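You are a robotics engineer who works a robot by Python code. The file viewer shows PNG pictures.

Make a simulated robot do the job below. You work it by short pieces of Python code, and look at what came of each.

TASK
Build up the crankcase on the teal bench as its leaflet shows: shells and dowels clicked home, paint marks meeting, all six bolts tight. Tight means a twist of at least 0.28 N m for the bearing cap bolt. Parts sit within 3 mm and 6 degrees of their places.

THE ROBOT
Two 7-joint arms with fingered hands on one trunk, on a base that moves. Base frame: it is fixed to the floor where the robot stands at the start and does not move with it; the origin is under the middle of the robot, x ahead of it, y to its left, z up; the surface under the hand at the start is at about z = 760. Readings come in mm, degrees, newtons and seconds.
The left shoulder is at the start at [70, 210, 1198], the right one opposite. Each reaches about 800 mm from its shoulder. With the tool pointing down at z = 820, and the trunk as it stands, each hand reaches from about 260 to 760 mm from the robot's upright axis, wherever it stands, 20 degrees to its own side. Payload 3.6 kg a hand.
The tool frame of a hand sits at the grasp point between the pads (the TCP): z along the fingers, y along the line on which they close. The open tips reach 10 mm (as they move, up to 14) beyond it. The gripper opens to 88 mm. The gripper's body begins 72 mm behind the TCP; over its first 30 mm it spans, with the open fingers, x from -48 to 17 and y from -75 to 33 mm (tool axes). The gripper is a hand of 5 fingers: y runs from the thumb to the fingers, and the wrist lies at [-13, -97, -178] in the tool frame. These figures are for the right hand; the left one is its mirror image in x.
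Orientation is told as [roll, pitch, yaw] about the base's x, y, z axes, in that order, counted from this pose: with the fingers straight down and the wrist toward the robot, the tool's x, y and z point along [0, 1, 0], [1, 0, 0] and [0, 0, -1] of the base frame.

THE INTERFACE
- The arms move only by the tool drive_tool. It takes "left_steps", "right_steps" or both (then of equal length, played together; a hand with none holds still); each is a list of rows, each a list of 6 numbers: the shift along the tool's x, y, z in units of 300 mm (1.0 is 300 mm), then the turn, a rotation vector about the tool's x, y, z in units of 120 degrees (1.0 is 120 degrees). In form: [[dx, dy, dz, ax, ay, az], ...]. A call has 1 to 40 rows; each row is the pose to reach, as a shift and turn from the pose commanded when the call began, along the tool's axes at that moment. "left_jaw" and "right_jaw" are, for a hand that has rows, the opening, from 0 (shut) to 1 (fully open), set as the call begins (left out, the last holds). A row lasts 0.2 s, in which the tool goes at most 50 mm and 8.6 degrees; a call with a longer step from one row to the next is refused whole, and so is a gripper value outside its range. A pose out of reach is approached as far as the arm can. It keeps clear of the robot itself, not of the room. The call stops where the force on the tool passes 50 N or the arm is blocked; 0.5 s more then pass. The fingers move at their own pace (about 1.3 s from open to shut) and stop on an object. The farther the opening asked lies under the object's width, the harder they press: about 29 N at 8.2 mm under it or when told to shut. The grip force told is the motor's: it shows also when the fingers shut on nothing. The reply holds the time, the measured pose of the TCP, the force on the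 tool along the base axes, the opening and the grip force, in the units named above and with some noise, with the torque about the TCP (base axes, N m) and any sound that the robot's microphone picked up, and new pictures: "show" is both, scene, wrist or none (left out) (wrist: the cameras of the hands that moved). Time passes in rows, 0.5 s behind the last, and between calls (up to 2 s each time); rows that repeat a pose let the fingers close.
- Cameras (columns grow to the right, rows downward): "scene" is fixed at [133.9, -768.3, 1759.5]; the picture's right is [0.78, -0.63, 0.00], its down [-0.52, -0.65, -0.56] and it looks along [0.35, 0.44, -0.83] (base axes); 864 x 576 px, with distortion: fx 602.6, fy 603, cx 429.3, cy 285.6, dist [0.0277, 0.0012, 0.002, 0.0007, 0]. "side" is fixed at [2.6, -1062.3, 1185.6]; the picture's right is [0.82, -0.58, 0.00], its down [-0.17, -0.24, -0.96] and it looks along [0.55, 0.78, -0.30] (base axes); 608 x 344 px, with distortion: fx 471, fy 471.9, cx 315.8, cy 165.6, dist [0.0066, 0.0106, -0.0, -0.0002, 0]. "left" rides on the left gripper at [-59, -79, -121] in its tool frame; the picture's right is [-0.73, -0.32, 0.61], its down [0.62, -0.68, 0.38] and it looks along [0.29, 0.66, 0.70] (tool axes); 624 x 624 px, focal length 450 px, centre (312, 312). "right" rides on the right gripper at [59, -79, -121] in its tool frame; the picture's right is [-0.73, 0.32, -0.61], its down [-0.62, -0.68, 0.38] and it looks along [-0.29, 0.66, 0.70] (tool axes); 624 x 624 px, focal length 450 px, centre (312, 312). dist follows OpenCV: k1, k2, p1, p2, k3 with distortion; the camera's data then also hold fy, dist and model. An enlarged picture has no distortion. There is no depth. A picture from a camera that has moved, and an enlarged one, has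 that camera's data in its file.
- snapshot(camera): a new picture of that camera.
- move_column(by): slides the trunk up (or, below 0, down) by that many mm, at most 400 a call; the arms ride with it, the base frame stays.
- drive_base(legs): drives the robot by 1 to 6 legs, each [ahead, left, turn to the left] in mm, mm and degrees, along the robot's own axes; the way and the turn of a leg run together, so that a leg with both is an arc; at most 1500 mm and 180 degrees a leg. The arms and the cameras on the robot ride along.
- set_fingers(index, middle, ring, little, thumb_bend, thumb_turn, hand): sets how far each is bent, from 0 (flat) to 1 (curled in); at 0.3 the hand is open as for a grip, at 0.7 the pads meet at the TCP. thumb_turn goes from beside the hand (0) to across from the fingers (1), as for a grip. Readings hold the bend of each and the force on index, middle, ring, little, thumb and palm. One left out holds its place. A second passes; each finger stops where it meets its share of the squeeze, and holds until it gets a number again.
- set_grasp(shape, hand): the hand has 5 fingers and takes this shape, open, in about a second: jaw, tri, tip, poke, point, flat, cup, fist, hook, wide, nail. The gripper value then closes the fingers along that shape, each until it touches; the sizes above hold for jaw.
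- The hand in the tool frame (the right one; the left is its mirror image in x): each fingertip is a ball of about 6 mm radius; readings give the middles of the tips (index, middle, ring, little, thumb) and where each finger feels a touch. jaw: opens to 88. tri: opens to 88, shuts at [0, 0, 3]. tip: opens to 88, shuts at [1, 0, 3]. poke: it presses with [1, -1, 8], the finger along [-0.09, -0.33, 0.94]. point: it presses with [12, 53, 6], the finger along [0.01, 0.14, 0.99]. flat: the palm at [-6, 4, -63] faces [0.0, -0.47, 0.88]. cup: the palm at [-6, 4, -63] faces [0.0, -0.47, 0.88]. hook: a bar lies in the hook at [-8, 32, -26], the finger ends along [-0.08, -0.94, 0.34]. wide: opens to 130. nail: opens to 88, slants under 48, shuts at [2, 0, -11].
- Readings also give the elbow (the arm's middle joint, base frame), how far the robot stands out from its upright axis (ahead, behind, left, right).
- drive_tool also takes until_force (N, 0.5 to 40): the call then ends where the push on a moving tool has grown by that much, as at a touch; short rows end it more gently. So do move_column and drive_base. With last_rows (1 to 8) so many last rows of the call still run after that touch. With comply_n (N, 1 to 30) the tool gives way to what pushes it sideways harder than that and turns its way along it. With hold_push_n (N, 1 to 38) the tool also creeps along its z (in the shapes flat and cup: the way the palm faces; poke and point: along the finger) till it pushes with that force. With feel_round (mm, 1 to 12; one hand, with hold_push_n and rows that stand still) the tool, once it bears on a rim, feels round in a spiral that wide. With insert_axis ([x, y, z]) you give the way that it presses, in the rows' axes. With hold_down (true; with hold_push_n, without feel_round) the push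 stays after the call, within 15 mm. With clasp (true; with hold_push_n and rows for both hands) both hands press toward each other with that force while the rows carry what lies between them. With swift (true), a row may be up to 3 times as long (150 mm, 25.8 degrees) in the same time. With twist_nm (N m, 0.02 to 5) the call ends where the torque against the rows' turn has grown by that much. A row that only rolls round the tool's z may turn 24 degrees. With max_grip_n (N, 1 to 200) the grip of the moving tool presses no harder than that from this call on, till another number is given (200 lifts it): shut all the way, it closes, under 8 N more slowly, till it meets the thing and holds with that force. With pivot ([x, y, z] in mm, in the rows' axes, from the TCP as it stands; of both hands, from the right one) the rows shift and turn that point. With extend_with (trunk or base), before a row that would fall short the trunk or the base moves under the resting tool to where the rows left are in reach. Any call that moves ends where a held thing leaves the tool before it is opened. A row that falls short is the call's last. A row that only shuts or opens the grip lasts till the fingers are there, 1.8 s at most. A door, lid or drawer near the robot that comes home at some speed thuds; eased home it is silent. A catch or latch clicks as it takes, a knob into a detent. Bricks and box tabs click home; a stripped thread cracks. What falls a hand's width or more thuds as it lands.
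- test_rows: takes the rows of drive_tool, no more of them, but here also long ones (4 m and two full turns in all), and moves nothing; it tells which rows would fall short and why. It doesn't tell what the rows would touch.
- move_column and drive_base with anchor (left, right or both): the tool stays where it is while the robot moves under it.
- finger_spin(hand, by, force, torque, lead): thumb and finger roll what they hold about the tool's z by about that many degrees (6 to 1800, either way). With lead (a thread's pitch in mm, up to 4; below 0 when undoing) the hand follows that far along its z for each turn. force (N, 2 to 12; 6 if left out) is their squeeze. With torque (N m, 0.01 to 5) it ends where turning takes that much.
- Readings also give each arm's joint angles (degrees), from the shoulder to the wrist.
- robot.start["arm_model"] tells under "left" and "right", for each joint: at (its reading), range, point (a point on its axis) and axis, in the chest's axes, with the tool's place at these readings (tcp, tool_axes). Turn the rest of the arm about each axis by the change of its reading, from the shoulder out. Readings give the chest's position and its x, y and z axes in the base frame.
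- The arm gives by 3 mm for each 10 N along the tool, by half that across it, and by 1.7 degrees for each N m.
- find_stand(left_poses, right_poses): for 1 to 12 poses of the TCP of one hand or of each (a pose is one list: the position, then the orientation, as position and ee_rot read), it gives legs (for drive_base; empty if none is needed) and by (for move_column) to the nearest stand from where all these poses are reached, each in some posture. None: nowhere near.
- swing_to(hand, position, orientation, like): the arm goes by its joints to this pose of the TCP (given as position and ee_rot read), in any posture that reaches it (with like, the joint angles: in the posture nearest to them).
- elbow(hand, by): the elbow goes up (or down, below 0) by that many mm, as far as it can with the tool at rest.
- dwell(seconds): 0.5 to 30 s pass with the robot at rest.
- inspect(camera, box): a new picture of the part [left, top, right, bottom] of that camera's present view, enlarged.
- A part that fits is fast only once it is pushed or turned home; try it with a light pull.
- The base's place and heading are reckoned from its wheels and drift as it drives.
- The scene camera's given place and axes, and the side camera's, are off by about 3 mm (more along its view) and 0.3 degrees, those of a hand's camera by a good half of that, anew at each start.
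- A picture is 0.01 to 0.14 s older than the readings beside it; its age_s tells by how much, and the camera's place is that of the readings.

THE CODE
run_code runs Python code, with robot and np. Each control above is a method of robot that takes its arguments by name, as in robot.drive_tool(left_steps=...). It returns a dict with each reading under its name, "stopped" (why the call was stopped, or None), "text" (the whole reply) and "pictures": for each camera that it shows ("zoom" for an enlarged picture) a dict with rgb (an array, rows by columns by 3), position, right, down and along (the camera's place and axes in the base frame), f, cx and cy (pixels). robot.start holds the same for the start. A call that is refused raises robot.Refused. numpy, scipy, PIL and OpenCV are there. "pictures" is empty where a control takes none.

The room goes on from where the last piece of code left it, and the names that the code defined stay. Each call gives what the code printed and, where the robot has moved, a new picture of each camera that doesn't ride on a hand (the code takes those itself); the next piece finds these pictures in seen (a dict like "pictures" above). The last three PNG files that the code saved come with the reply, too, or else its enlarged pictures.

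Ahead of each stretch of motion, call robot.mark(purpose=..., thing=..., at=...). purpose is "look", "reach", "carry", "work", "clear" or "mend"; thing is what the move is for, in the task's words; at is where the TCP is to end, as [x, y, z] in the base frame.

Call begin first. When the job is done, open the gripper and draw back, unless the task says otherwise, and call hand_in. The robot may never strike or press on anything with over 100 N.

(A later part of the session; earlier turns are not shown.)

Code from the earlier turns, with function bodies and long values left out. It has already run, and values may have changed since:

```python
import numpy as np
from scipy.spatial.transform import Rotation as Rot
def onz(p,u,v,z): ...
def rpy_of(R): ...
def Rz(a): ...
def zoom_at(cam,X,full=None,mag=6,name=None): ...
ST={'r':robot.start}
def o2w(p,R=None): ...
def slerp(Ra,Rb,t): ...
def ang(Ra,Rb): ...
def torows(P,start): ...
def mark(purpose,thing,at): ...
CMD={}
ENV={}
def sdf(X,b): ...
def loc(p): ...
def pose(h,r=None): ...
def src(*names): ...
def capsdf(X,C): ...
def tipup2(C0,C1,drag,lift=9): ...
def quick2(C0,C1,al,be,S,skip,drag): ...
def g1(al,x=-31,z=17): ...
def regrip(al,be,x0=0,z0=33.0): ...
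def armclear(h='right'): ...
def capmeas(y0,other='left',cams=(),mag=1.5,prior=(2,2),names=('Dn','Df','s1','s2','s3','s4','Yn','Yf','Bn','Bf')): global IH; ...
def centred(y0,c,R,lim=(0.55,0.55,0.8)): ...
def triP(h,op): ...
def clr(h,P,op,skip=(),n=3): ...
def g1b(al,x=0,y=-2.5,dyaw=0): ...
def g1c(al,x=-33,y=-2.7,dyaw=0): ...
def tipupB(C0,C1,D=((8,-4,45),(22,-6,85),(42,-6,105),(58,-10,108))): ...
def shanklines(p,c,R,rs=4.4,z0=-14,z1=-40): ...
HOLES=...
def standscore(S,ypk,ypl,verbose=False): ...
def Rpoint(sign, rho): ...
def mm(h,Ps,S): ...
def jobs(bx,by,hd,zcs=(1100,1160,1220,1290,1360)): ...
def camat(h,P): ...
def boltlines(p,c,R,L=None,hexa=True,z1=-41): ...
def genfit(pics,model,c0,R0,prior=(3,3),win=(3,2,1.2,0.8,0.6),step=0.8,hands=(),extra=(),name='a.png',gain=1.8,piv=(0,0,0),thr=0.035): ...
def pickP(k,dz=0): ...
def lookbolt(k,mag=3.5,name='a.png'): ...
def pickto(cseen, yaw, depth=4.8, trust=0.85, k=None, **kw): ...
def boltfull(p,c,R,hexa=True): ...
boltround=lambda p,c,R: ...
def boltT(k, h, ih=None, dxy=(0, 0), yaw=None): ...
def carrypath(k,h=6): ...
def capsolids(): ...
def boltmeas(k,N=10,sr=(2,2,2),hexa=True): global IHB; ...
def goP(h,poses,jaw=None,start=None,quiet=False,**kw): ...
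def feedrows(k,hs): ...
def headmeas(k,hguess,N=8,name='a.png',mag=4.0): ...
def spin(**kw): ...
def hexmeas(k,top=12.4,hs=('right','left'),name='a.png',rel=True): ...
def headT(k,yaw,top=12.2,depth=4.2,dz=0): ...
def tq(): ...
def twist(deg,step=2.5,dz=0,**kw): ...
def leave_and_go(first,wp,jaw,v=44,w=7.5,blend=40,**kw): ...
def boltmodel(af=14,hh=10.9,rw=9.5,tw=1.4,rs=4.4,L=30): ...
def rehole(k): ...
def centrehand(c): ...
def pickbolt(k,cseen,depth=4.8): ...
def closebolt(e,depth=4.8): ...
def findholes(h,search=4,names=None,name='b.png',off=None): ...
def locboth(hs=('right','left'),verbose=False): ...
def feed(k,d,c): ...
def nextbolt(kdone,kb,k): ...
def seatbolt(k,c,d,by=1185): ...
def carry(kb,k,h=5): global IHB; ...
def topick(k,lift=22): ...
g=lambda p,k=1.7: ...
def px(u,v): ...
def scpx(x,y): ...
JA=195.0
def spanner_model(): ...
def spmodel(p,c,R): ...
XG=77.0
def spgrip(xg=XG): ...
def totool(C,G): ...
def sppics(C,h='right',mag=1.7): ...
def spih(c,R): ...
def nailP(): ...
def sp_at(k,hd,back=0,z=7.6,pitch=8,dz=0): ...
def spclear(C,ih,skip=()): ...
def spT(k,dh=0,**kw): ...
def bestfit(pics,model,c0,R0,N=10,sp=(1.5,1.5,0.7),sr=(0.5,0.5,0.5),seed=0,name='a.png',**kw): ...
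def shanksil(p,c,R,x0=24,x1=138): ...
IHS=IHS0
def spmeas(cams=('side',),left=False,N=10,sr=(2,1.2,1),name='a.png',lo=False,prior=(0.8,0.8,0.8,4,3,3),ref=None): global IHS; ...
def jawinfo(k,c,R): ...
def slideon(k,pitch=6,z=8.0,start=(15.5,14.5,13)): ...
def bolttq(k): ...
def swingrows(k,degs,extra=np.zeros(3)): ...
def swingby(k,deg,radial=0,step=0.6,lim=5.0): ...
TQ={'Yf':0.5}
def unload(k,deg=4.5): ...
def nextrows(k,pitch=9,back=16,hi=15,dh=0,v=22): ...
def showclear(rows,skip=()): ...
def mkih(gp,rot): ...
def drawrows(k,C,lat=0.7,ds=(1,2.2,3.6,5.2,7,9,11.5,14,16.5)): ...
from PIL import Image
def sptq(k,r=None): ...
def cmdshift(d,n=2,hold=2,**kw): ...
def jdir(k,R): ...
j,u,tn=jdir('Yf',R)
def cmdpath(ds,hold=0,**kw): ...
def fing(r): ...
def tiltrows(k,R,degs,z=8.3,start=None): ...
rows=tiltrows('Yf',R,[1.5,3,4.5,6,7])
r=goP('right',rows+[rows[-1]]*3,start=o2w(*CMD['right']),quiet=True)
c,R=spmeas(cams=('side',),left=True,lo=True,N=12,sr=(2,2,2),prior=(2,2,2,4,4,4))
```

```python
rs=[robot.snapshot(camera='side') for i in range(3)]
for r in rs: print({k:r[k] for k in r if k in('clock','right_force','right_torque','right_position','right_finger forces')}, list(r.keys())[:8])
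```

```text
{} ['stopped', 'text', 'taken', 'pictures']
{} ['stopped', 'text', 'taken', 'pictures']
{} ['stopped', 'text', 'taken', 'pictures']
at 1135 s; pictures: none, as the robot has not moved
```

```python
def freerows(k,C,dp,dr,draw,n,dith=0.0,per=4):
    p,Rt=o2w(*CMD['right']); c,R=C; j,u,tn=jdir(k,R); ax=np.cross([0,0,1],j); X=HOLES[k]+[0,0,8.0]; G=c+R@[XG+3,0,0]+(p-pose('right')[0]); out=[]
    for i in range(1,n+1):
        s=i/n; Qr=Rot.from_rotvec(np.radians(dr*s)*R[:,0]).as_matrix(); p1=G+Qr@(p-G); Q=Rot.from_rotvec(np.radians(dp*s)*ax).as_matrix()
        out.append((X+Q@(p1-X)-j*draw*s+tn*dith*np.sin(2*np.pi*i/per),Q@Qr@Rt))
    return out
def tryfree(dp,dr,draw,n=8,dith=0.8,k='Yf'):
    global c,R
    rows=freerows(k,(c,R),dp,dr,draw,n,dith); r=goP('right',rows+[rows[-1]]*3,start=o2w(*CMD['right']),quiet=True); sptq(k); fing(r)
    c,R=spmeas(cams=('side',),left=True,lo=True,N=12,sr=(2,2,2),prior=(2,2,2,4,4,4)); jawinfo(k,c,R)
tryfree(-5,-4,1.0)
```

```text
mean pull 5.13 tang 0.44 Fz -1.13 TWIST 0.04 + -0.01 T [-0.03  0.   -0.01] ff 9.0 8.2
   tips [2.3, 7.1, -11.1] [1.8, -11.8, -10.6] touch [0.5, 2.5, -8.4] [3.6, -8.8, -4.2] []
['Df', 's3'] localize right [-2.42  1.41  1.15  0.02  0.02  0.02] res [0.01 0.02]
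['Dn', 's1', 's2'] localize left [-3.37  0.86  0.06 -0.06  0.04 -0.16] res [0.03 0.03 0.01]
scores [0.56, 0.55, 0.54, 0.5, 0.49, 0.48]
[530.1 -97.8 977.2] [  2.23 -11.66 -58.19] 0.56 [(230, 365), (221, 542), (291, 413)]
in hand: grip point [ 7. -1. -4.] rot [24.5 -9.1  1.8] tips in spanner [[83.0, 9.8, 2.3], [82.8, -7.6, 9.7]]
JAW Yf to go 0.8 side -0.04 height 8.11 turn off flats -25.4 pitch 11.8 roll 0.9
at 1138 s; pictures: scene, side, a.png
```

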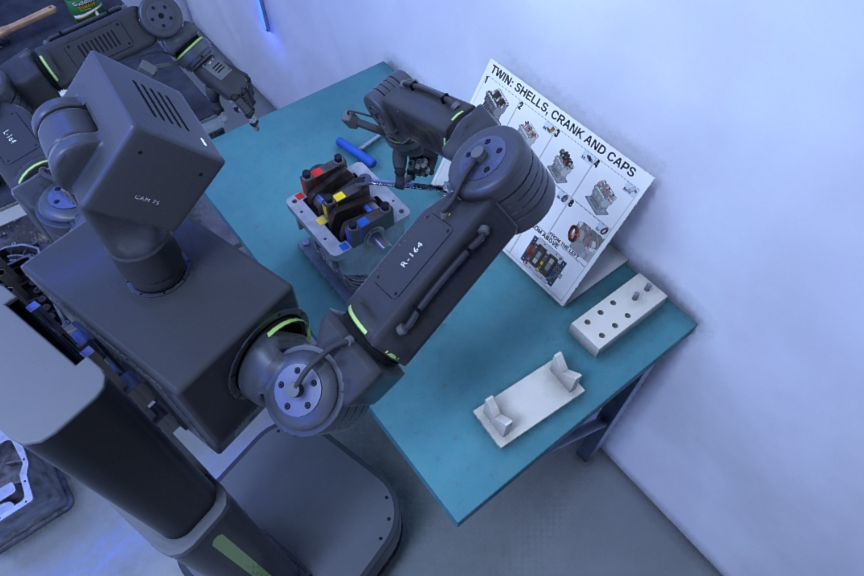

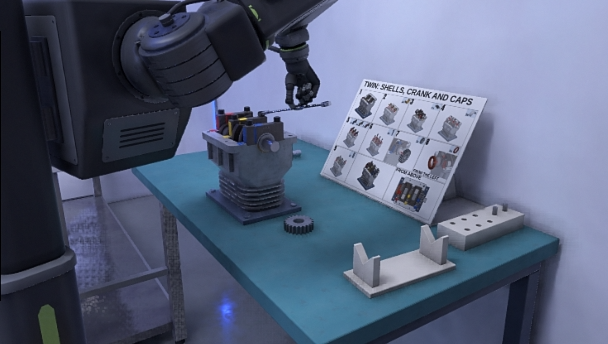

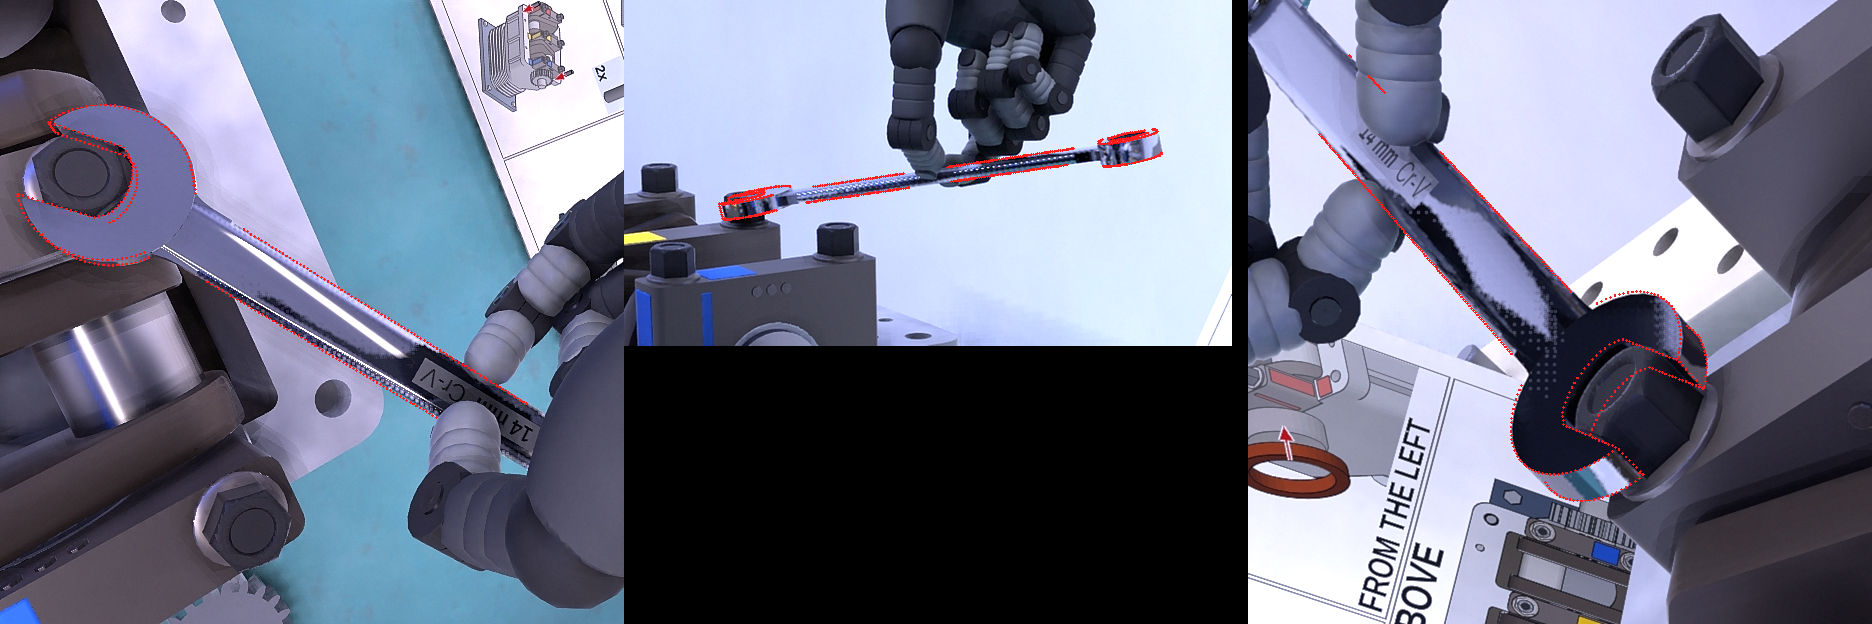

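```python
rows=freerows('Yf',(c,R),-14,3,0.5,8,0); showclear(rows[-2:],skip=('hYf',))
tryfree(-14,3,0.5,n=8,dith=0)
```

```text
0 [ 575.8 -171.3  969. ] ((20.3, 'hBf'), (9.7, 'crankin'))
1 [ 575.7 -171.1  966.3] ((19.8, 'hBf'), (8.8, 'crankin'))
    mean pull 4.86 tang 0.03 Fz 0.16 TWIST 0.003 + 0.02 T [-0.01 -0.01  0.02] ff 10.4 8.9
   tips [3.4, 7.3, -10.3] [1.8, -12.6, -10.6] touch [0.8, 3.2, -9.2] [2.2, -8.9, -5.0] []
['Df', 's3'] localize right [-2.98  1.33  0.22  0.01  0.01  0.06] res [0.01 0.02]
['Dn', 's1', 's2'] localize left [-3.45  0.91  0.13 -0.05  0.04 -0.14] res [0.03 0.04 0.  ]
scores [0.53, 0.52, 0.49, 0.44, 0.42, 0.36]
[530.5 -97.9 976.8] [ -1.65   3.58 -57.19] 0.53 [(188, 367), (312, 602), (278, 489)]
in hand: grip point [ 7.1 -0.9 -3.9] rot [21.4 -7.7  3. ] tips in spanner [[81.9, 9.5, 2.5], [82.5, -9.0, 10.0]]
JAW Yf to go 1.0 side 0.02 height 8.94 turn off flats -24.7 pitch -3.9 roll 0.7
at 1140 s; pictures: scene, side, a.png
```

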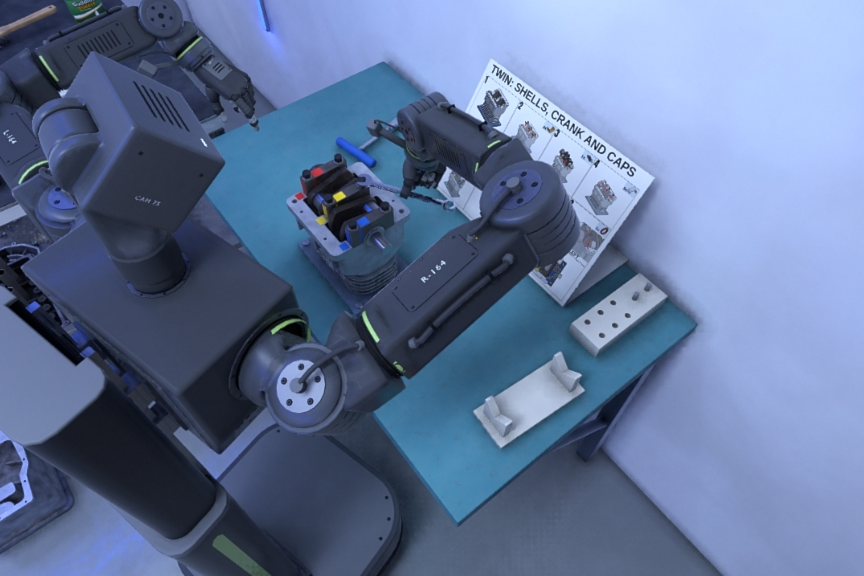

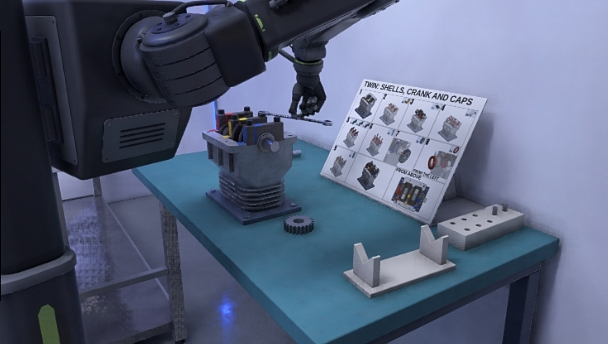

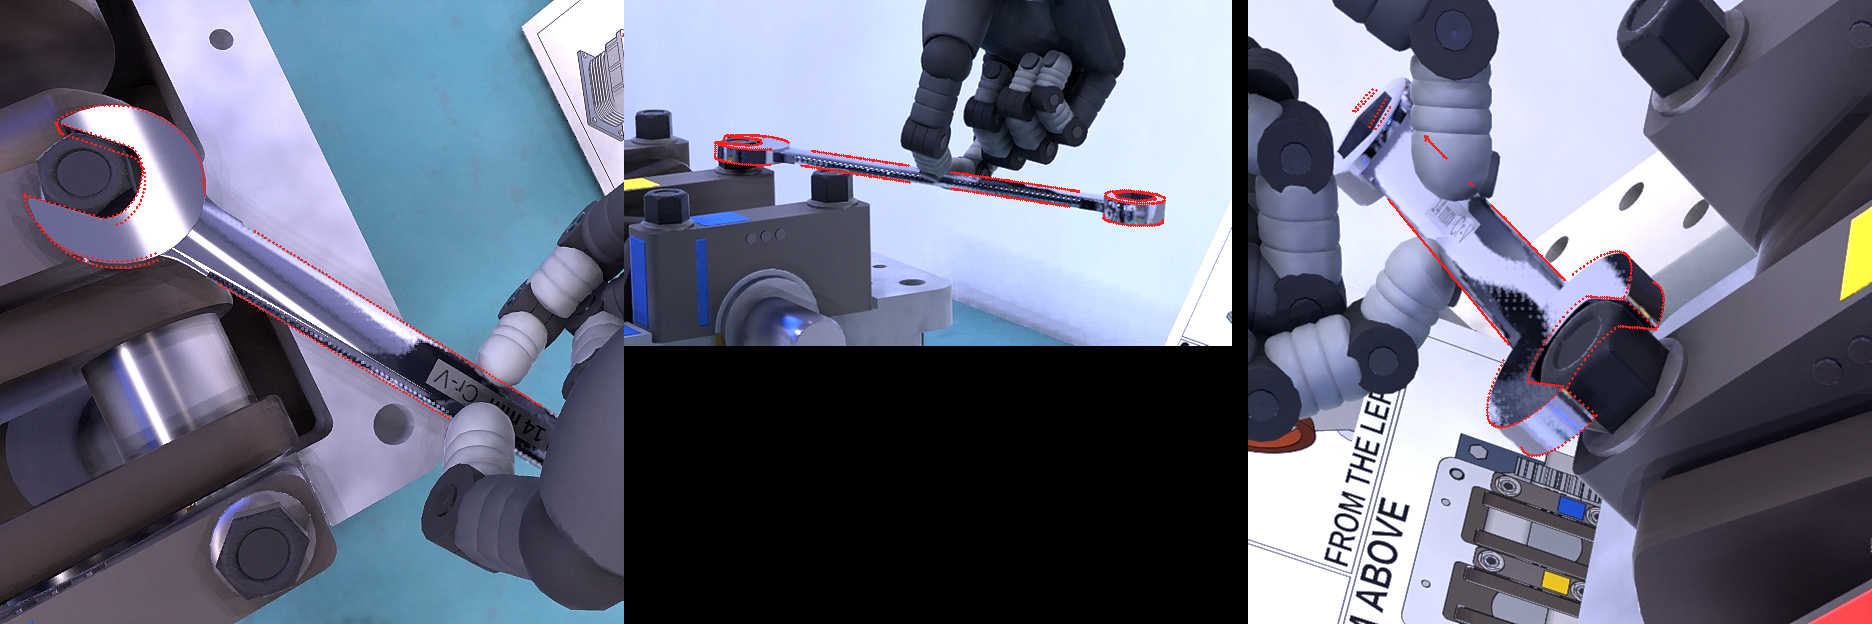

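```python
def tryfree2(dp,dr,draw,dsw,n=6,k='Yf'):
    global c,R
    rows=freerows(k,(c,R),dp,dr,draw,n,0); X=HOLES[k]
    rows=[(X+Rz(dsw*(i+1)/n)@(p-X),Rz(dsw*(i+1)/n)@Rt) for i,(p,Rt) in enumerate(rows)]
    r=goP('right',rows+[rows[-1]]*3,start=o2w(*CMD['right']),quiet=True); sptq(k); fing(r)
    c,R=spmeas(cams=('side',),left=True,lo=True,N=12,sr=(2,2,2),prior=(2,2,2,4,4,4)); jawinfo(k,c,R)
tryfree2(7,0,0,2.0)
```

```text
mean pull 3.43 tang -0.25 Fz -0.68 TWIST -0.023 + 0.02 T [-0.06  0.01  0.02] ff 9.7 8.7
   tips [3.4, 7.3, -10.3] [1.5, -11.9, -11.5] touch [0.7, 2.8, -7.7] [3.1, -8.7, -4.5] []
['Df', 's3'] localize right [-3.05  2.26  0.05  0.01  0.01  0.04] res [0.01 0.02]
['Dn', 's1', 's2'] localize left [-3.35  0.9   0.19 -0.05  0.04 -0.17] res [0.03 0.03 0.  ]
scores [0.52, 0.52, 0.52, 0.51, 0.46, 0.43]
[530.8 -98.2 977.2] [  0.89  -4.11 -55.53] 0.52 [(218, 367), (237, 577), (305, 511)]
in hand: grip point [ 7.2 -0.9 -3.8] rot [22.  -8.6  2.6] tips in spanner [[82.1, 9.6, 2.4], [83.3, -7.9, 10.5]]
JAW Yf to go 1.5 side -0.12 height 8.67 turn off flats -23.0 pitch 4.2 roll 0.2
at 1142 s; pictures: scene, side, a.png
```

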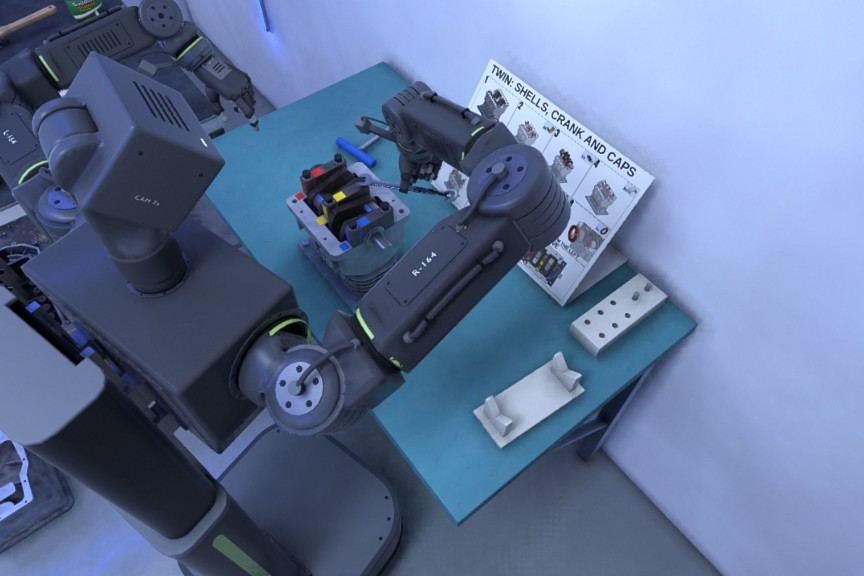

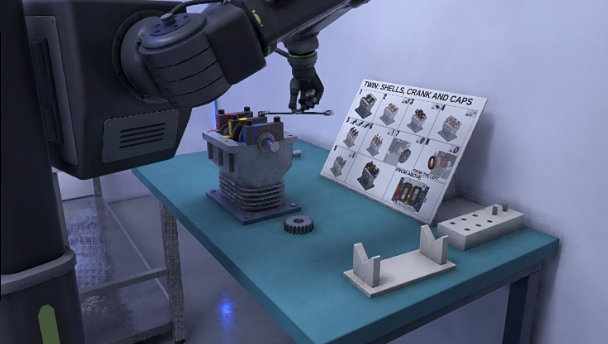

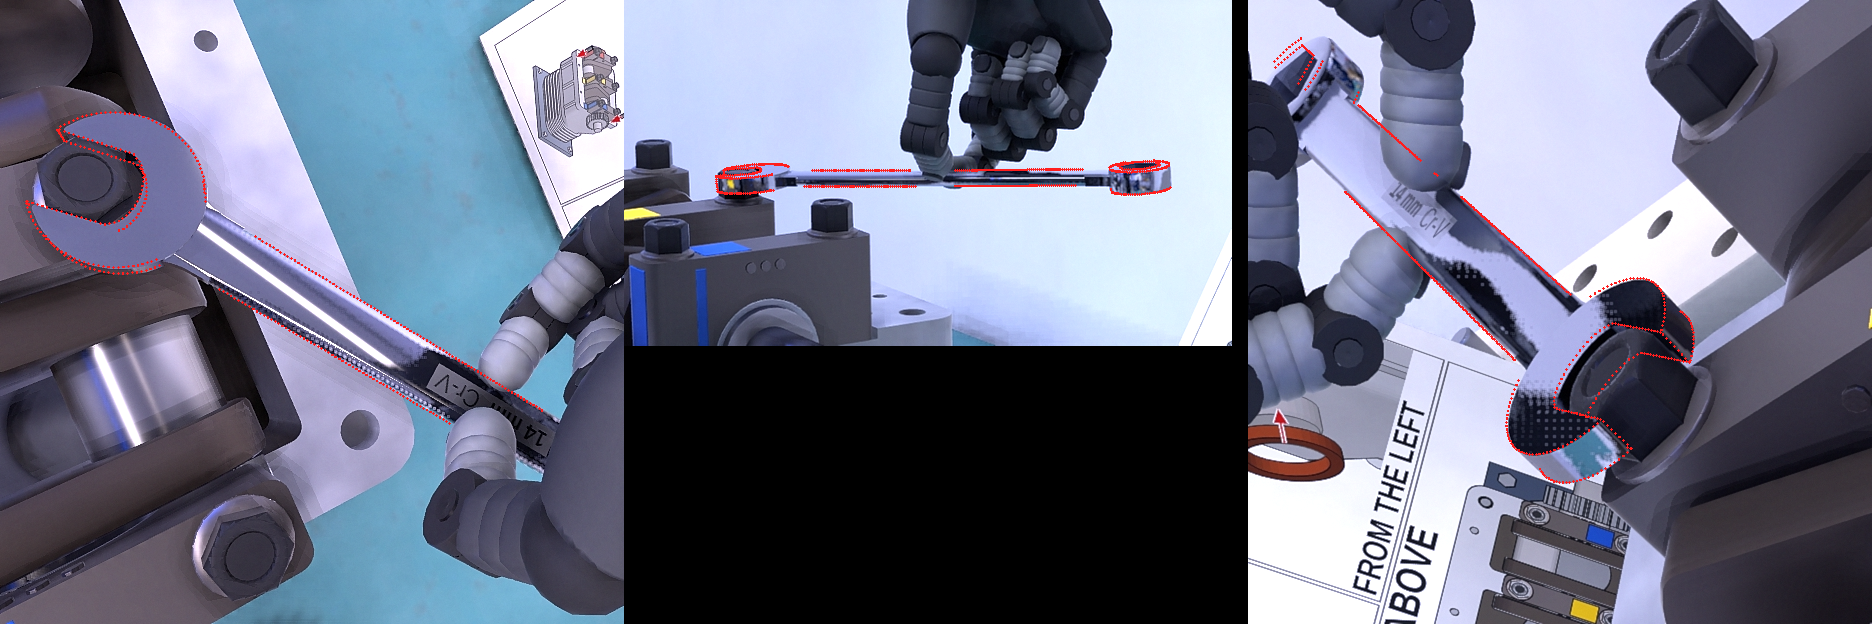

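```python
tryfree2(0,0,1.0,2.5)
X=HOLES['Yf']+[0,0,10]; a=zoom_at('right',X,None,6); Image.fromarray(a['rgb']).save('b.png')
```

```text
mean pull 4.09 tang -3.08 Fz -0.69 TWIST -0.282 + -0.03 T [-0.04  0.03 -0.03] ff 9.8 9.6
   tips [2.7, 5.8, -9.3] [1.5, -11.9, -11.5] touch [1.9, 3.1, -7.9] [0.8, -8.4, -5.0] []
['Df', 's3'] localize right [-1.69  1.2  -0.02  0.01  0.01  0.02] res [0.   0.01]
['Dn', 's1', 's2'] localize left [-3.32  0.77  0.06 -0.05  0.04 -0.15] res [0.03 0.03 0.01]
scores [0.53, 0.53, 0.52, 0.52, 0.52, 0.41]
[531.1 -98.1 977.2] [  0.77  -3.76 -53.87] 0.53 [(206, 368), (256, 586), (312, 511)]
in hand: grip point [ 7.5 -1.2 -3.8] rot [21.8 -8.   1.8] tips in spanner [[82.7, 8.1, 1.8], [83.6, -7.6, 10.4]]
JAW Yf to go 1.6 side -0.11 height 8.65 turn off flats -21.3 pitch 3.8 roll 0.2
at 1144 s; pictures: scene, side, a.png, b.png
```

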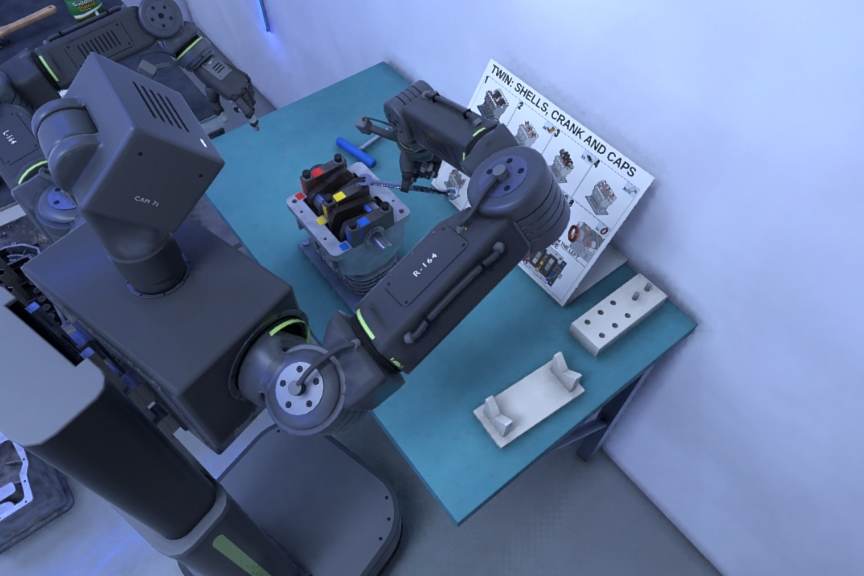

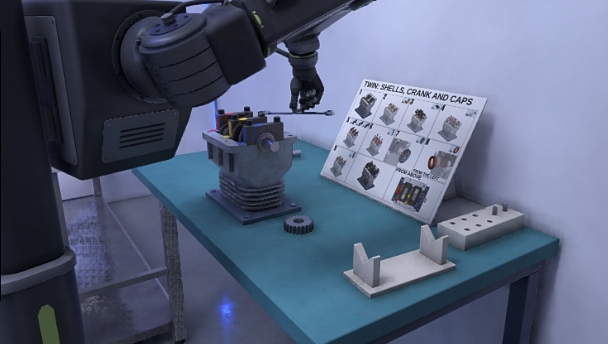

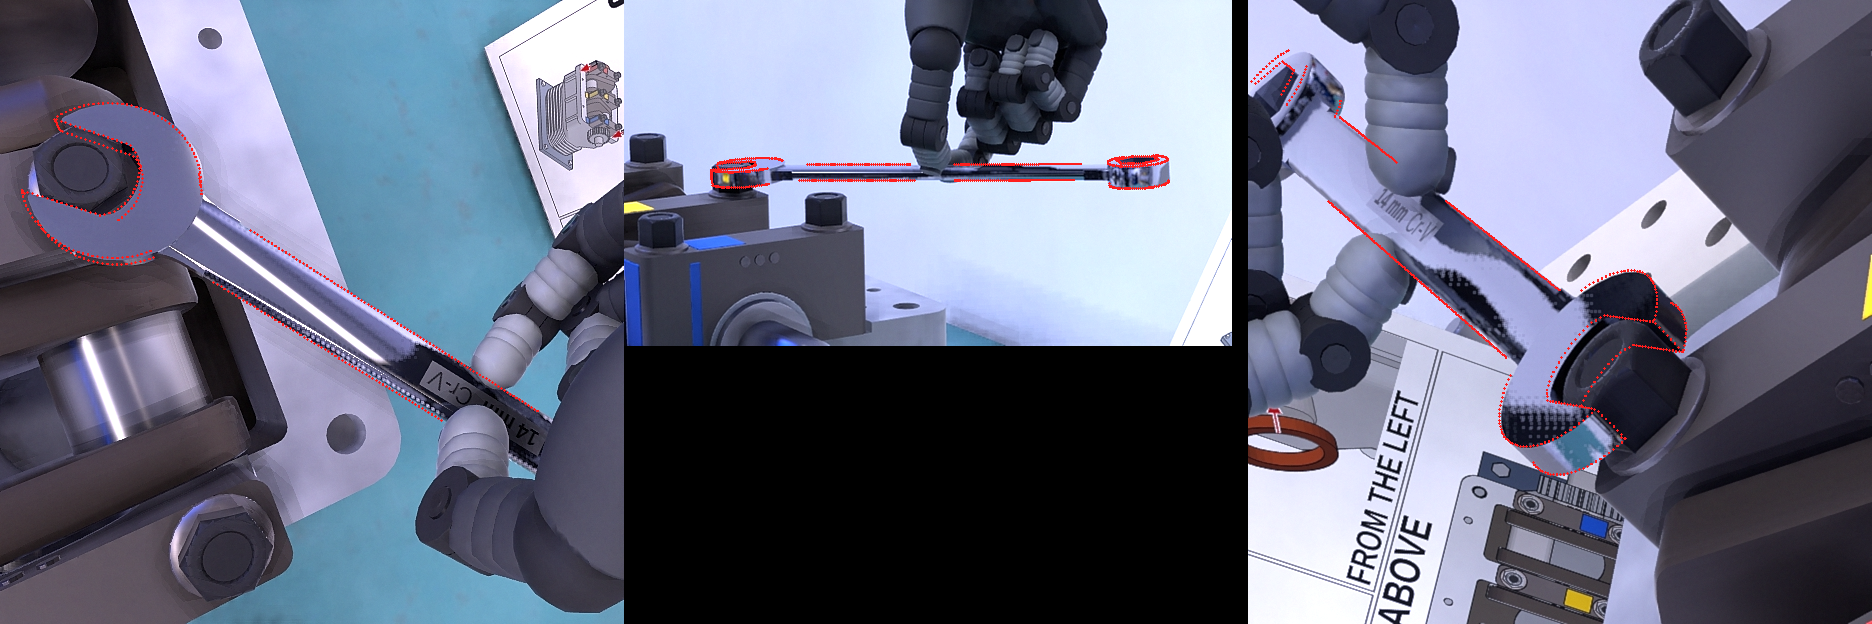

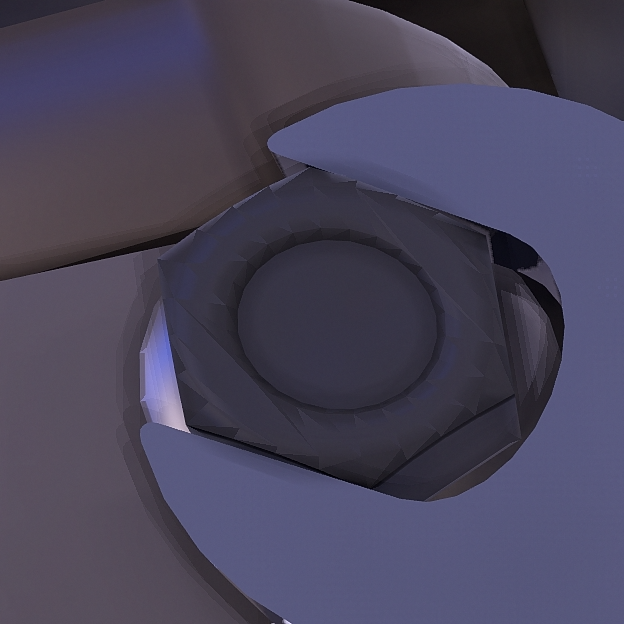

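```python
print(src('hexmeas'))
al=loc(a)
P_=[(312,168),(490,232),(515,397),(375,487),(188,430),(160,260)]
W=np.array([onz(al,*q,HOLES['Yf'][2]+11.2) if onz.__code__.co_argcount==4 else onz(al,q,HOLES['Yf'][2]+11.2) for q in P_]); m=W.mean(0); d=W-m
print((m-HOLES['Yf']).round(2),np.linalg.norm(d,axis=1).round(2),(np.degrees(np.arctan2(d[:,1],d[:,0]))%60).round(1))
print(np.degrees(np.arctan2((R@Rz(JA))[1,0],(R@Rz(JA))[0,0]))%60)
```

```text
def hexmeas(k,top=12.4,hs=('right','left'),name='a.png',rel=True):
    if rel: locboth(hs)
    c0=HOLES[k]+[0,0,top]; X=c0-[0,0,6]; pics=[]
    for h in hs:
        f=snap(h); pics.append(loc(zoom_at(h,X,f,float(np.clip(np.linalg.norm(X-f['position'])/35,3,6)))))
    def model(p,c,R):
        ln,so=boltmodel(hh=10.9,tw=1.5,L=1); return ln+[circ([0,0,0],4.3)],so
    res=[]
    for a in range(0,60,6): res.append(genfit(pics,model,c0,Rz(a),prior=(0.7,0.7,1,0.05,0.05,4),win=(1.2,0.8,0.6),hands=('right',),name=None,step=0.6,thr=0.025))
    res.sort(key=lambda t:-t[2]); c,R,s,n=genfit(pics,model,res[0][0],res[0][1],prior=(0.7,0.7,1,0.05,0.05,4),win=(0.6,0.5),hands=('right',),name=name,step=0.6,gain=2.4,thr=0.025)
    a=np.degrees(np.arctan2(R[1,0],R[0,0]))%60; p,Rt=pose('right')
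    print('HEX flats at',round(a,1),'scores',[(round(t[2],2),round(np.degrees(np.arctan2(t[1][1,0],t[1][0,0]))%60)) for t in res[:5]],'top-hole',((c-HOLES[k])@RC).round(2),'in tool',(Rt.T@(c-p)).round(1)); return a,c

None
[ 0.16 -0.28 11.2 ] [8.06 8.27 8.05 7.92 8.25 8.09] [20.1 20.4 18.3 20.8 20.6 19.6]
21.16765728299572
at 1144 s; pictures: none, as the robot has not moved
```

```python
mark('work','bearing cap bolt (yellow cap, far side): re-tighten',tuple(swingrows('Yf',[7.5])[0][0]))
def swing2(k,deg,radial=0,dp=0,n=None,hold=4,R=None,**kw):
    n=n or int(np.ceil(abs(deg)/1.0)); p,Rt=o2w(*CMD['right']); X=HOLES[k]+[0,0,8]; u=(p-X)*[1,1,0]; u/=np.linalg.norm(u); rows=[]
    for i in range(1,n+1):
        s=i/n; Q=Rz(-deg*s)
        if dp: Q=Q@Rot.from_rotvec(np.radians(dp*s)*np.cross([0,0,1],jdir(k,R)[0])).as_matrix()
        rows.append((X+Q@(p+u*radial*min(1,i/3)-X),Q@Rt))
    r=goP('right',rows+[rows[-1]]*hold,start=(p,Rt),quiet=True,**kw); print('t',r['clock'],r['stopped'],[l for l in r['text'].split('\n') if 'heard' in l]); return sptq(k)
swing2('Yf',8,radial=-2.5,dp=2,R=R); fing(ST['r'])
c,R=spmeas(cams=('side',),left=True,lo=True,N=12,sr=(2,2,2),prior=(2,2,2,4,4,4)); jawinfo('Yf',c,R)
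```

```text
t 1146.1 None []
    mean pull 0.19 tang 4.72 Fz -0.86 TWIST 0.424 + 0.0 T [-0.04  0.01  0.  ] ff 11.1 6.1
   tips [2.7, 8.0, -9.9] [0.5, -10.4, -11.4] touch [2.1, 4.2, -8.3] [0.6, -7.0, -5.0] []
right NOT localized {'Df': np.float64(8.8), 's3': np.float64(23.5), 's4': np.float64(3.1)}
['Dn', 's1', 's2'] localize left [-2.85  2.04 -0.69 -0.05  0.04 -0.11] res [0.02 0.02 0.01]
scores [0.49, 0.45, 0.41, 0.4, 0.39, 0.39]
[530.9 -98.9 977.2] [  0.37  -5.98 -60.  ] 0.5 [(164, 367), (242, 547), (276, 452)]
in hand: grip point [ 7.3 -0.4 -4.2] rot [21.2 -9.3  3.5] tips in spanner [[82.9, 9.2, 1.5], [84.2, -7.5, 9.4]]
JAW Yf to go 2.0 side -0.12 height 8.51 turn off flats -27.4 pitch 5.9 roll 1.2
at 1146 s; pictures: scene, side, a.png
```

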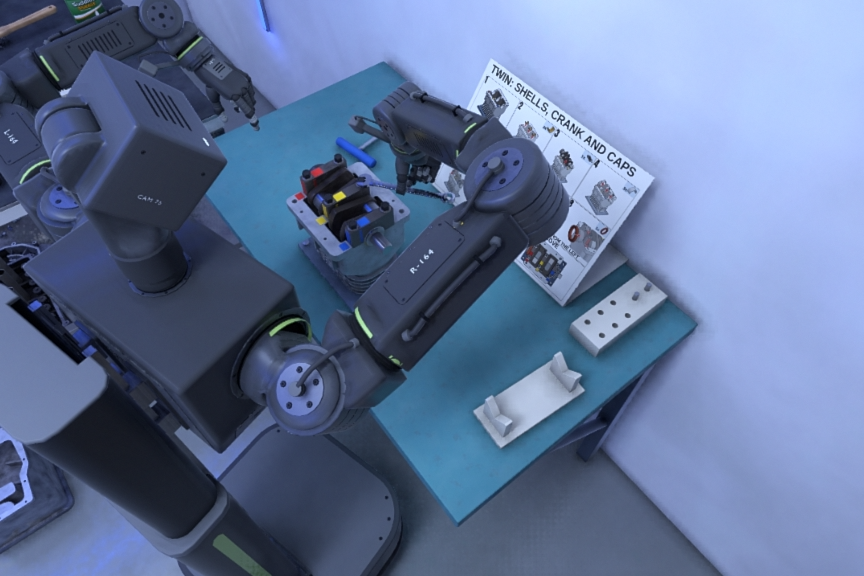

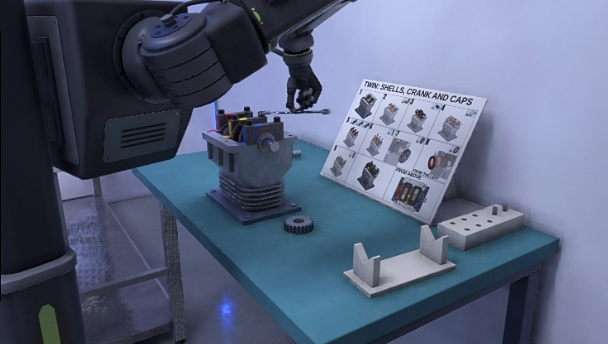

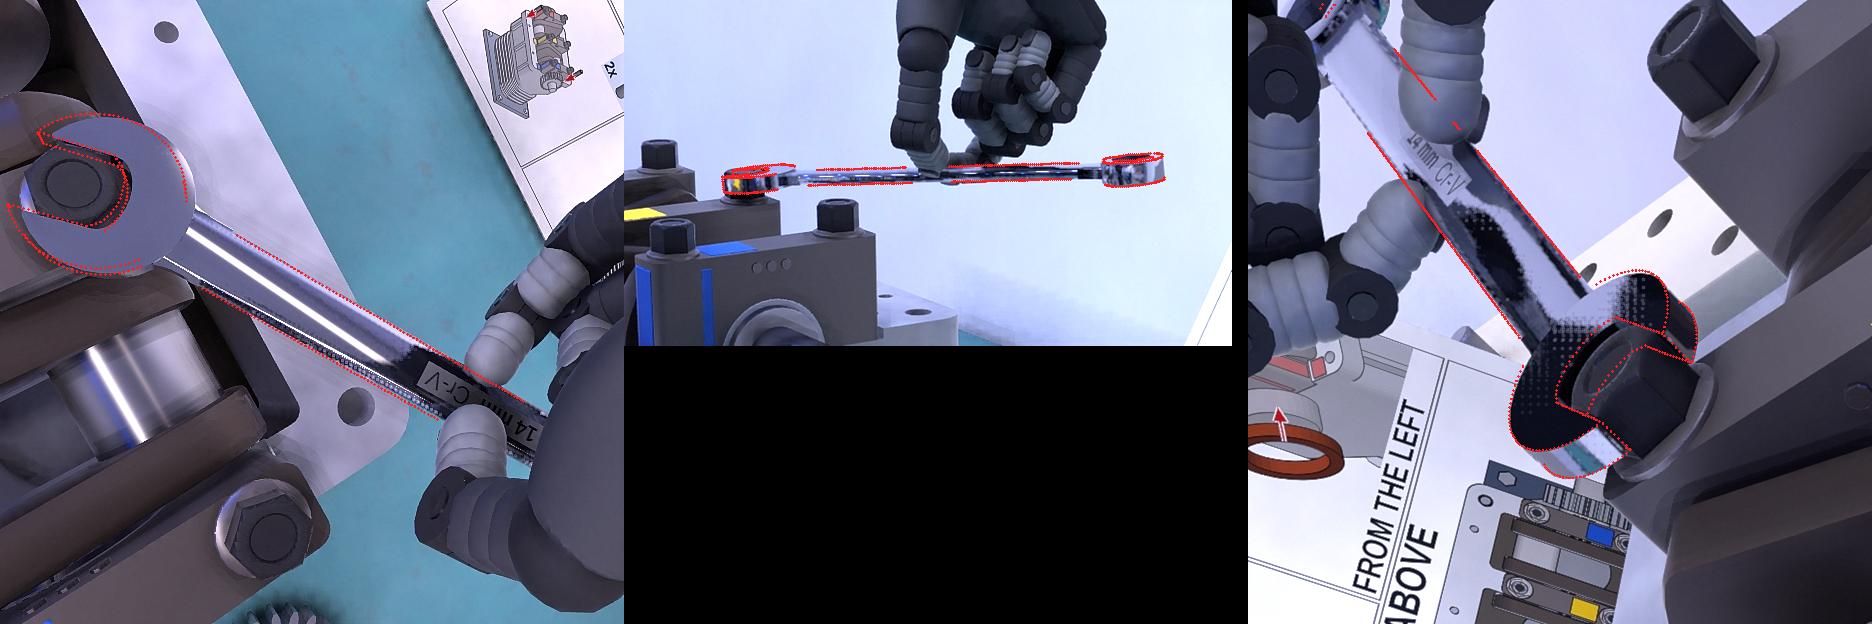

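```python
def offrows(k,C,back=3.85,yaw=-3.0,ds=(1,2.2,3.6,5)):
    p,Rt=o2w(*CMD['right']); X=HOLES[k]; c,R=C; G=c+R@[XG+5,0,0]+(p-pose('right')[0]); rows=[]
    for s in (0.4,0.8,1.0):
        Qy=Rz(yaw*s); Q=Rz(back*s); rows.append((X+Q@(G+Qy@(p-G)-X),Q@Qy@Rt))
    j=Rz(back-1.15)@jdir(k,R)[0]; p1,R1=rows[-1]
    return rows+[(p1-j*d,R1) for d in ds]
rows=offrows('Yf',(c,R)); mark('clear','spanner off the yellow cap far bolt',tuple(rows[-1][0]))
r=goP('right',rows+[rows[-1]]*3,start=o2w(*CMD['right']),quiet=True); sptq('Yf'); fing(r)
c,R=spmeas(cams=('side',),left=True,lo=True,N=12,sr=(2,2,2),prior=(2,2,2,4,4,4)); jawinfo('Yf',c,R)
```

```text
mean pull -0.22 tang -0.69 Fz -0.47 TWIST -0.066 + 0.03 T [-0.01  0.03  0.03] ff 8.9 8.8
   tips [2.1, 7.6, -10.8] [1.6, -11.5, -10.8] touch [1.2, 2.4, -8.3] [4.4, -9.0, -4.8] []
['Df', 's3'] localize right [-2.85  2.58  0.79  0.02  0.01  0.05] res [0.01 0.03]
['Dn', 's1', 's2'] localize left [-2.96  2.11 -0.74 -0.06  0.04 -0.09] res [0.03 0.03 0.01]
scores [0.55, 0.52, 0.51, 0.39, 0.36, 0.33]
[ 534.3 -101.4  977.1] [  2.21  -6.07 -57.2 ] 0.55 [(225, 364), (283, 562), (262, 460)]
in hand: grip point [ 6.5 -1.2 -4.3] rot [ 22.7 -10.1   5.2] tips in spanner [[83.3, 9.8, 1.8], [82.0, -7.7, 9.4]]
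JAW Yf to go 6.2 side -0.02 height 8.35 turn off flats -24.6 pitch 6.4 roll -0.6
at 1148 s; pictures: scene, side, a.png
```

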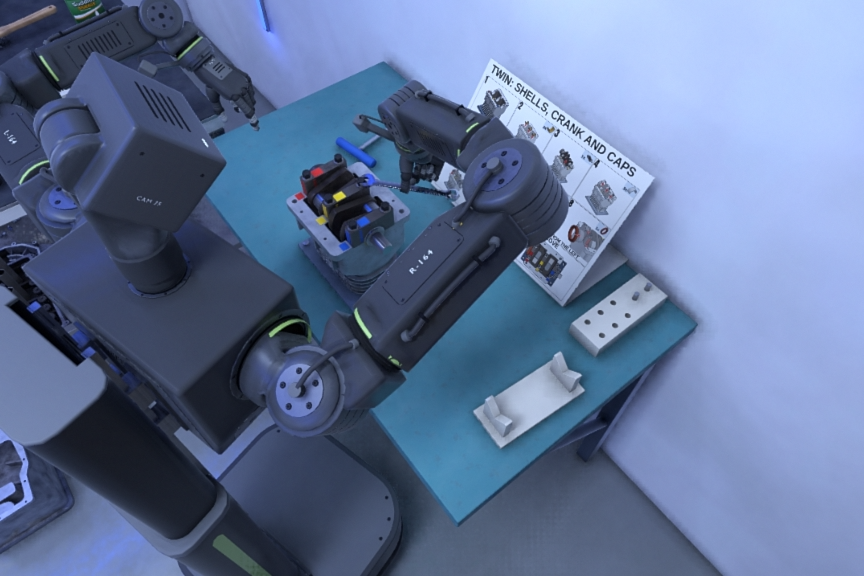

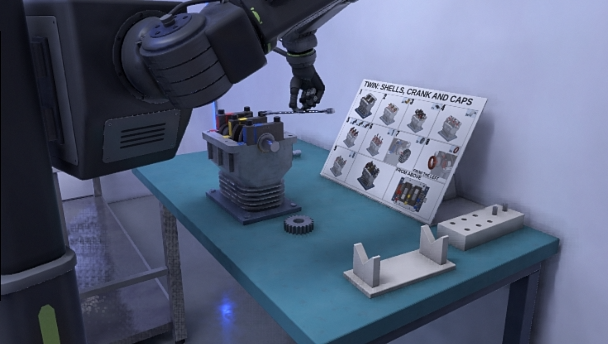

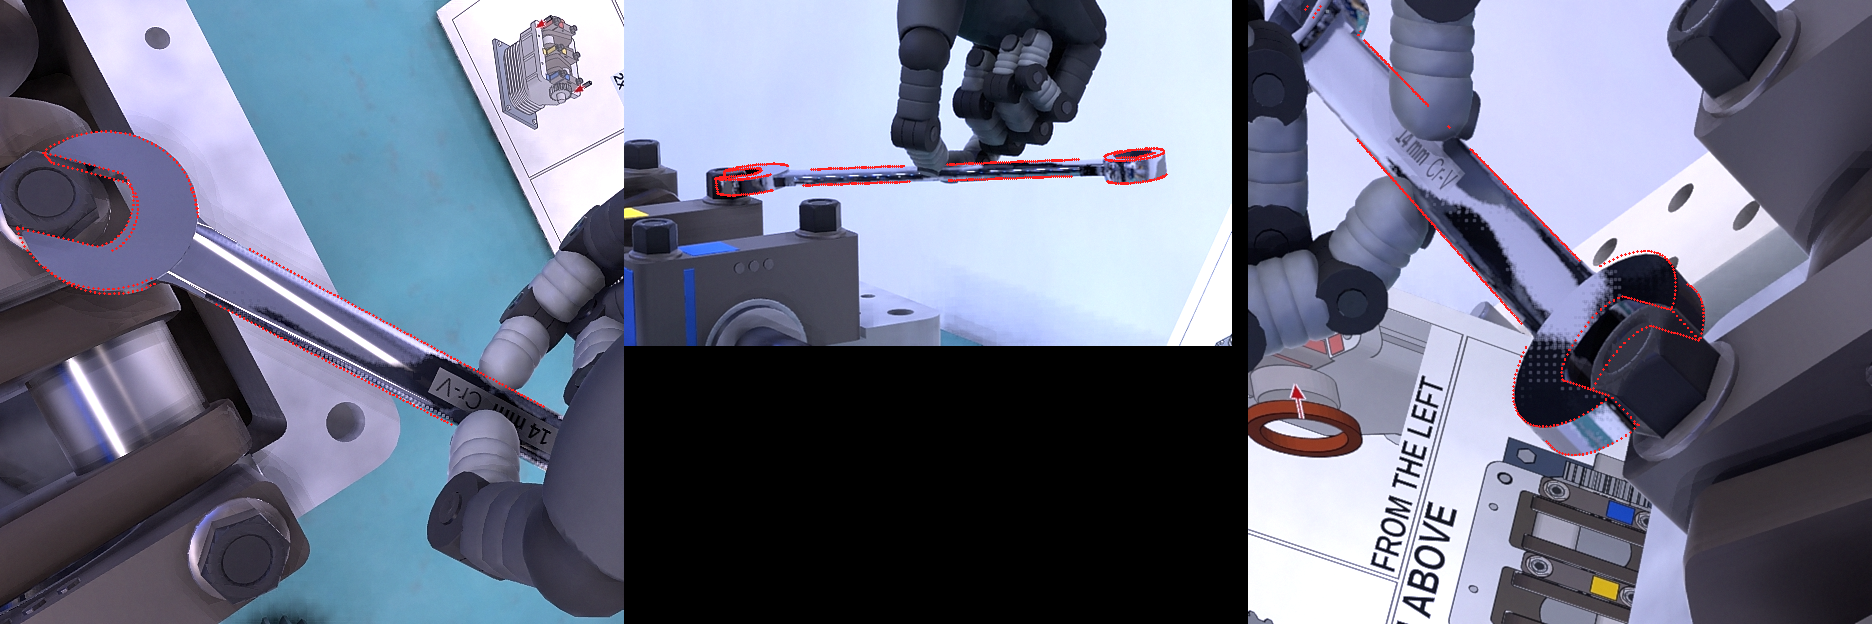

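```python
TQ['Yf']=0.43
def nextrows(k,j,draw,pitch=9,back=16,hi=13,dh=0,v=22,A=None):
    p,Rt=A or o2w(*CMD['right'])
    first=[(p-j*b+[0,0,z],Rt) for b,z in ((draw*0.2,0),(draw*0.45,0),(draw*0.75,0),(draw,0.5),(draw+2,5),(draw+2,11))]
    A=first[-1]; Bh=spT(k,dh=dh,back=back,pitch=pitch,z=8,dz=hi); B=spT(k,dh=dh,back=back,pitch=pitch,z=8)
    d=np.linalg.norm(Bh[0]-A[0]); n=int(max(4,np.ceil(d/v*1.3),np.ceil(ang(A[1],Bh[1])/5.5*1.3)))
    mid=[]
    for i in range(1,n+1):
        u=i/n; s=0.6*(3*u*u-2*u**3)+0.4*u; mid.append((A[0]+(Bh[0]-A[0])*s+[0,0,4*np.sin(np.pi*u)],slerp(A[1],Bh[1],s)))
    last=[(B[0]+[0,0,z],B[1]) for z in (hi*0.55,hi*0.2,0)]
    return first+mid+last
HEADP=np.array([[-2+r_*np.cos(t),r_*np.sin(t),-3,0.5] for r_ in (9,15) for t in np.linspace(0,2*np.pi,16,endpoint=False)])
def headclear(rows,ih=None):
    ih=ih or IHS; out=[]
    for p,Rt in rows:
        Y=(p+Rt@ih[0])+HEADP[:,:3]@(Rt@ih[1]).T; out.append(min((round(float((sdf(Y,b)).min()),1),k) for k,b in ENV.items()))
    return out
j=jdir('Yf',R)[0]
IHS=mkih([6.3,-0.6,-4.3],[22.3,-9.8,3.5])
rows=nextrows('Yn',j,8.5,9); print(headclear(rows)); print([spclear((p+Rt@IHS[0],Rt@IHS[1]),IHS) for p,Rt in rows[-4:]])
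```

```text
[(-2.9, 'hYf'), (-2.9, 'hYf'), (-2.7, 'hYf'), (-2.2, 'hYf'), (-0.7, 'hYf'), (1.5, 'hYf'), (3.5, 'hYf'), (5.3, 'hYf'), (7.6, 'hYf'), (10.4, 'hYf'), (12.8, 'hYn'), (5.8, 'hYn'), (3.9, 'hYn'), (-1.9, 'hYn'), (-3.8, 'hYn'), (-3.1, 'hYn')]
[((27.2, 'hBf'), (18.5, 'hYf')), ((21.9, 'hBf'), (14.8, 'hYf')), ((17.7, 'hBf'), (12.4, 'capY')), ((15.1, 'hBf'), (9.9, 'capY'))]
at 1148 s; pictures: none, as the robot has not moved
```

```python
rows=nextrows('Yn',j,8.5,9,back=17)
mark('carry','spanner to the yellow cap near bolt',tuple(rows[-1][0]))
r=goP('right',rows,start=o2w(*CMD['right']))
c,R=spmeas(cams=('side',),left=True,lo=True,N=14,sr=(2,2,2),prior=(2,2,2,4,4,4)); jawinfo('Yn',c,R)
```

```text
t=1151.7 right p=[ 547.81 -142.92  984.91] rpy=[-0.73 19.69 51.51] F=[-0.1  0.7 -1.3] T=[-0.01  0.03  0.  ] w=4.8 g=7.9 ff=[6.9, 0.0, 0.0, 0.0, 7.1, 0.0] q=[116.2, 15.5, -112.3, 99.1, 100.7, -59.8, 43.0] cz=1137.9
right NOT localized {'Df': np.float64(5.1), 's3': np.float64(22.2), 's4': np.float64(4.2)}
['Dn', 's1', 's2'] localize left [-2.81  2.05 -0.69 -0.05  0.04 -0.11] res [0.02 0.02 0.01]
scores [0.46, 0.46, 0.44, 0.38, 0.37, 0.36]
[478.9 -94.5 974.6] [  4.52 -10.97 -34.8 ] 0.49 [(215, 370), (376, 630), (103, 395)]
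in hand: grip point [ 8.5 -1.6 -4.2] rot [ 24.6 -10.8  -0.3] tips in spanner [[83.4, 10.7, 2.0], [84.9, -7.9, 9.4]]
JAW Yn to go 15.5 side 5.28 height 5.48 turn off flats -3.1 pitch 11.8 roll -1.5
at 1152 s; pictures: scene, side, a.png
```

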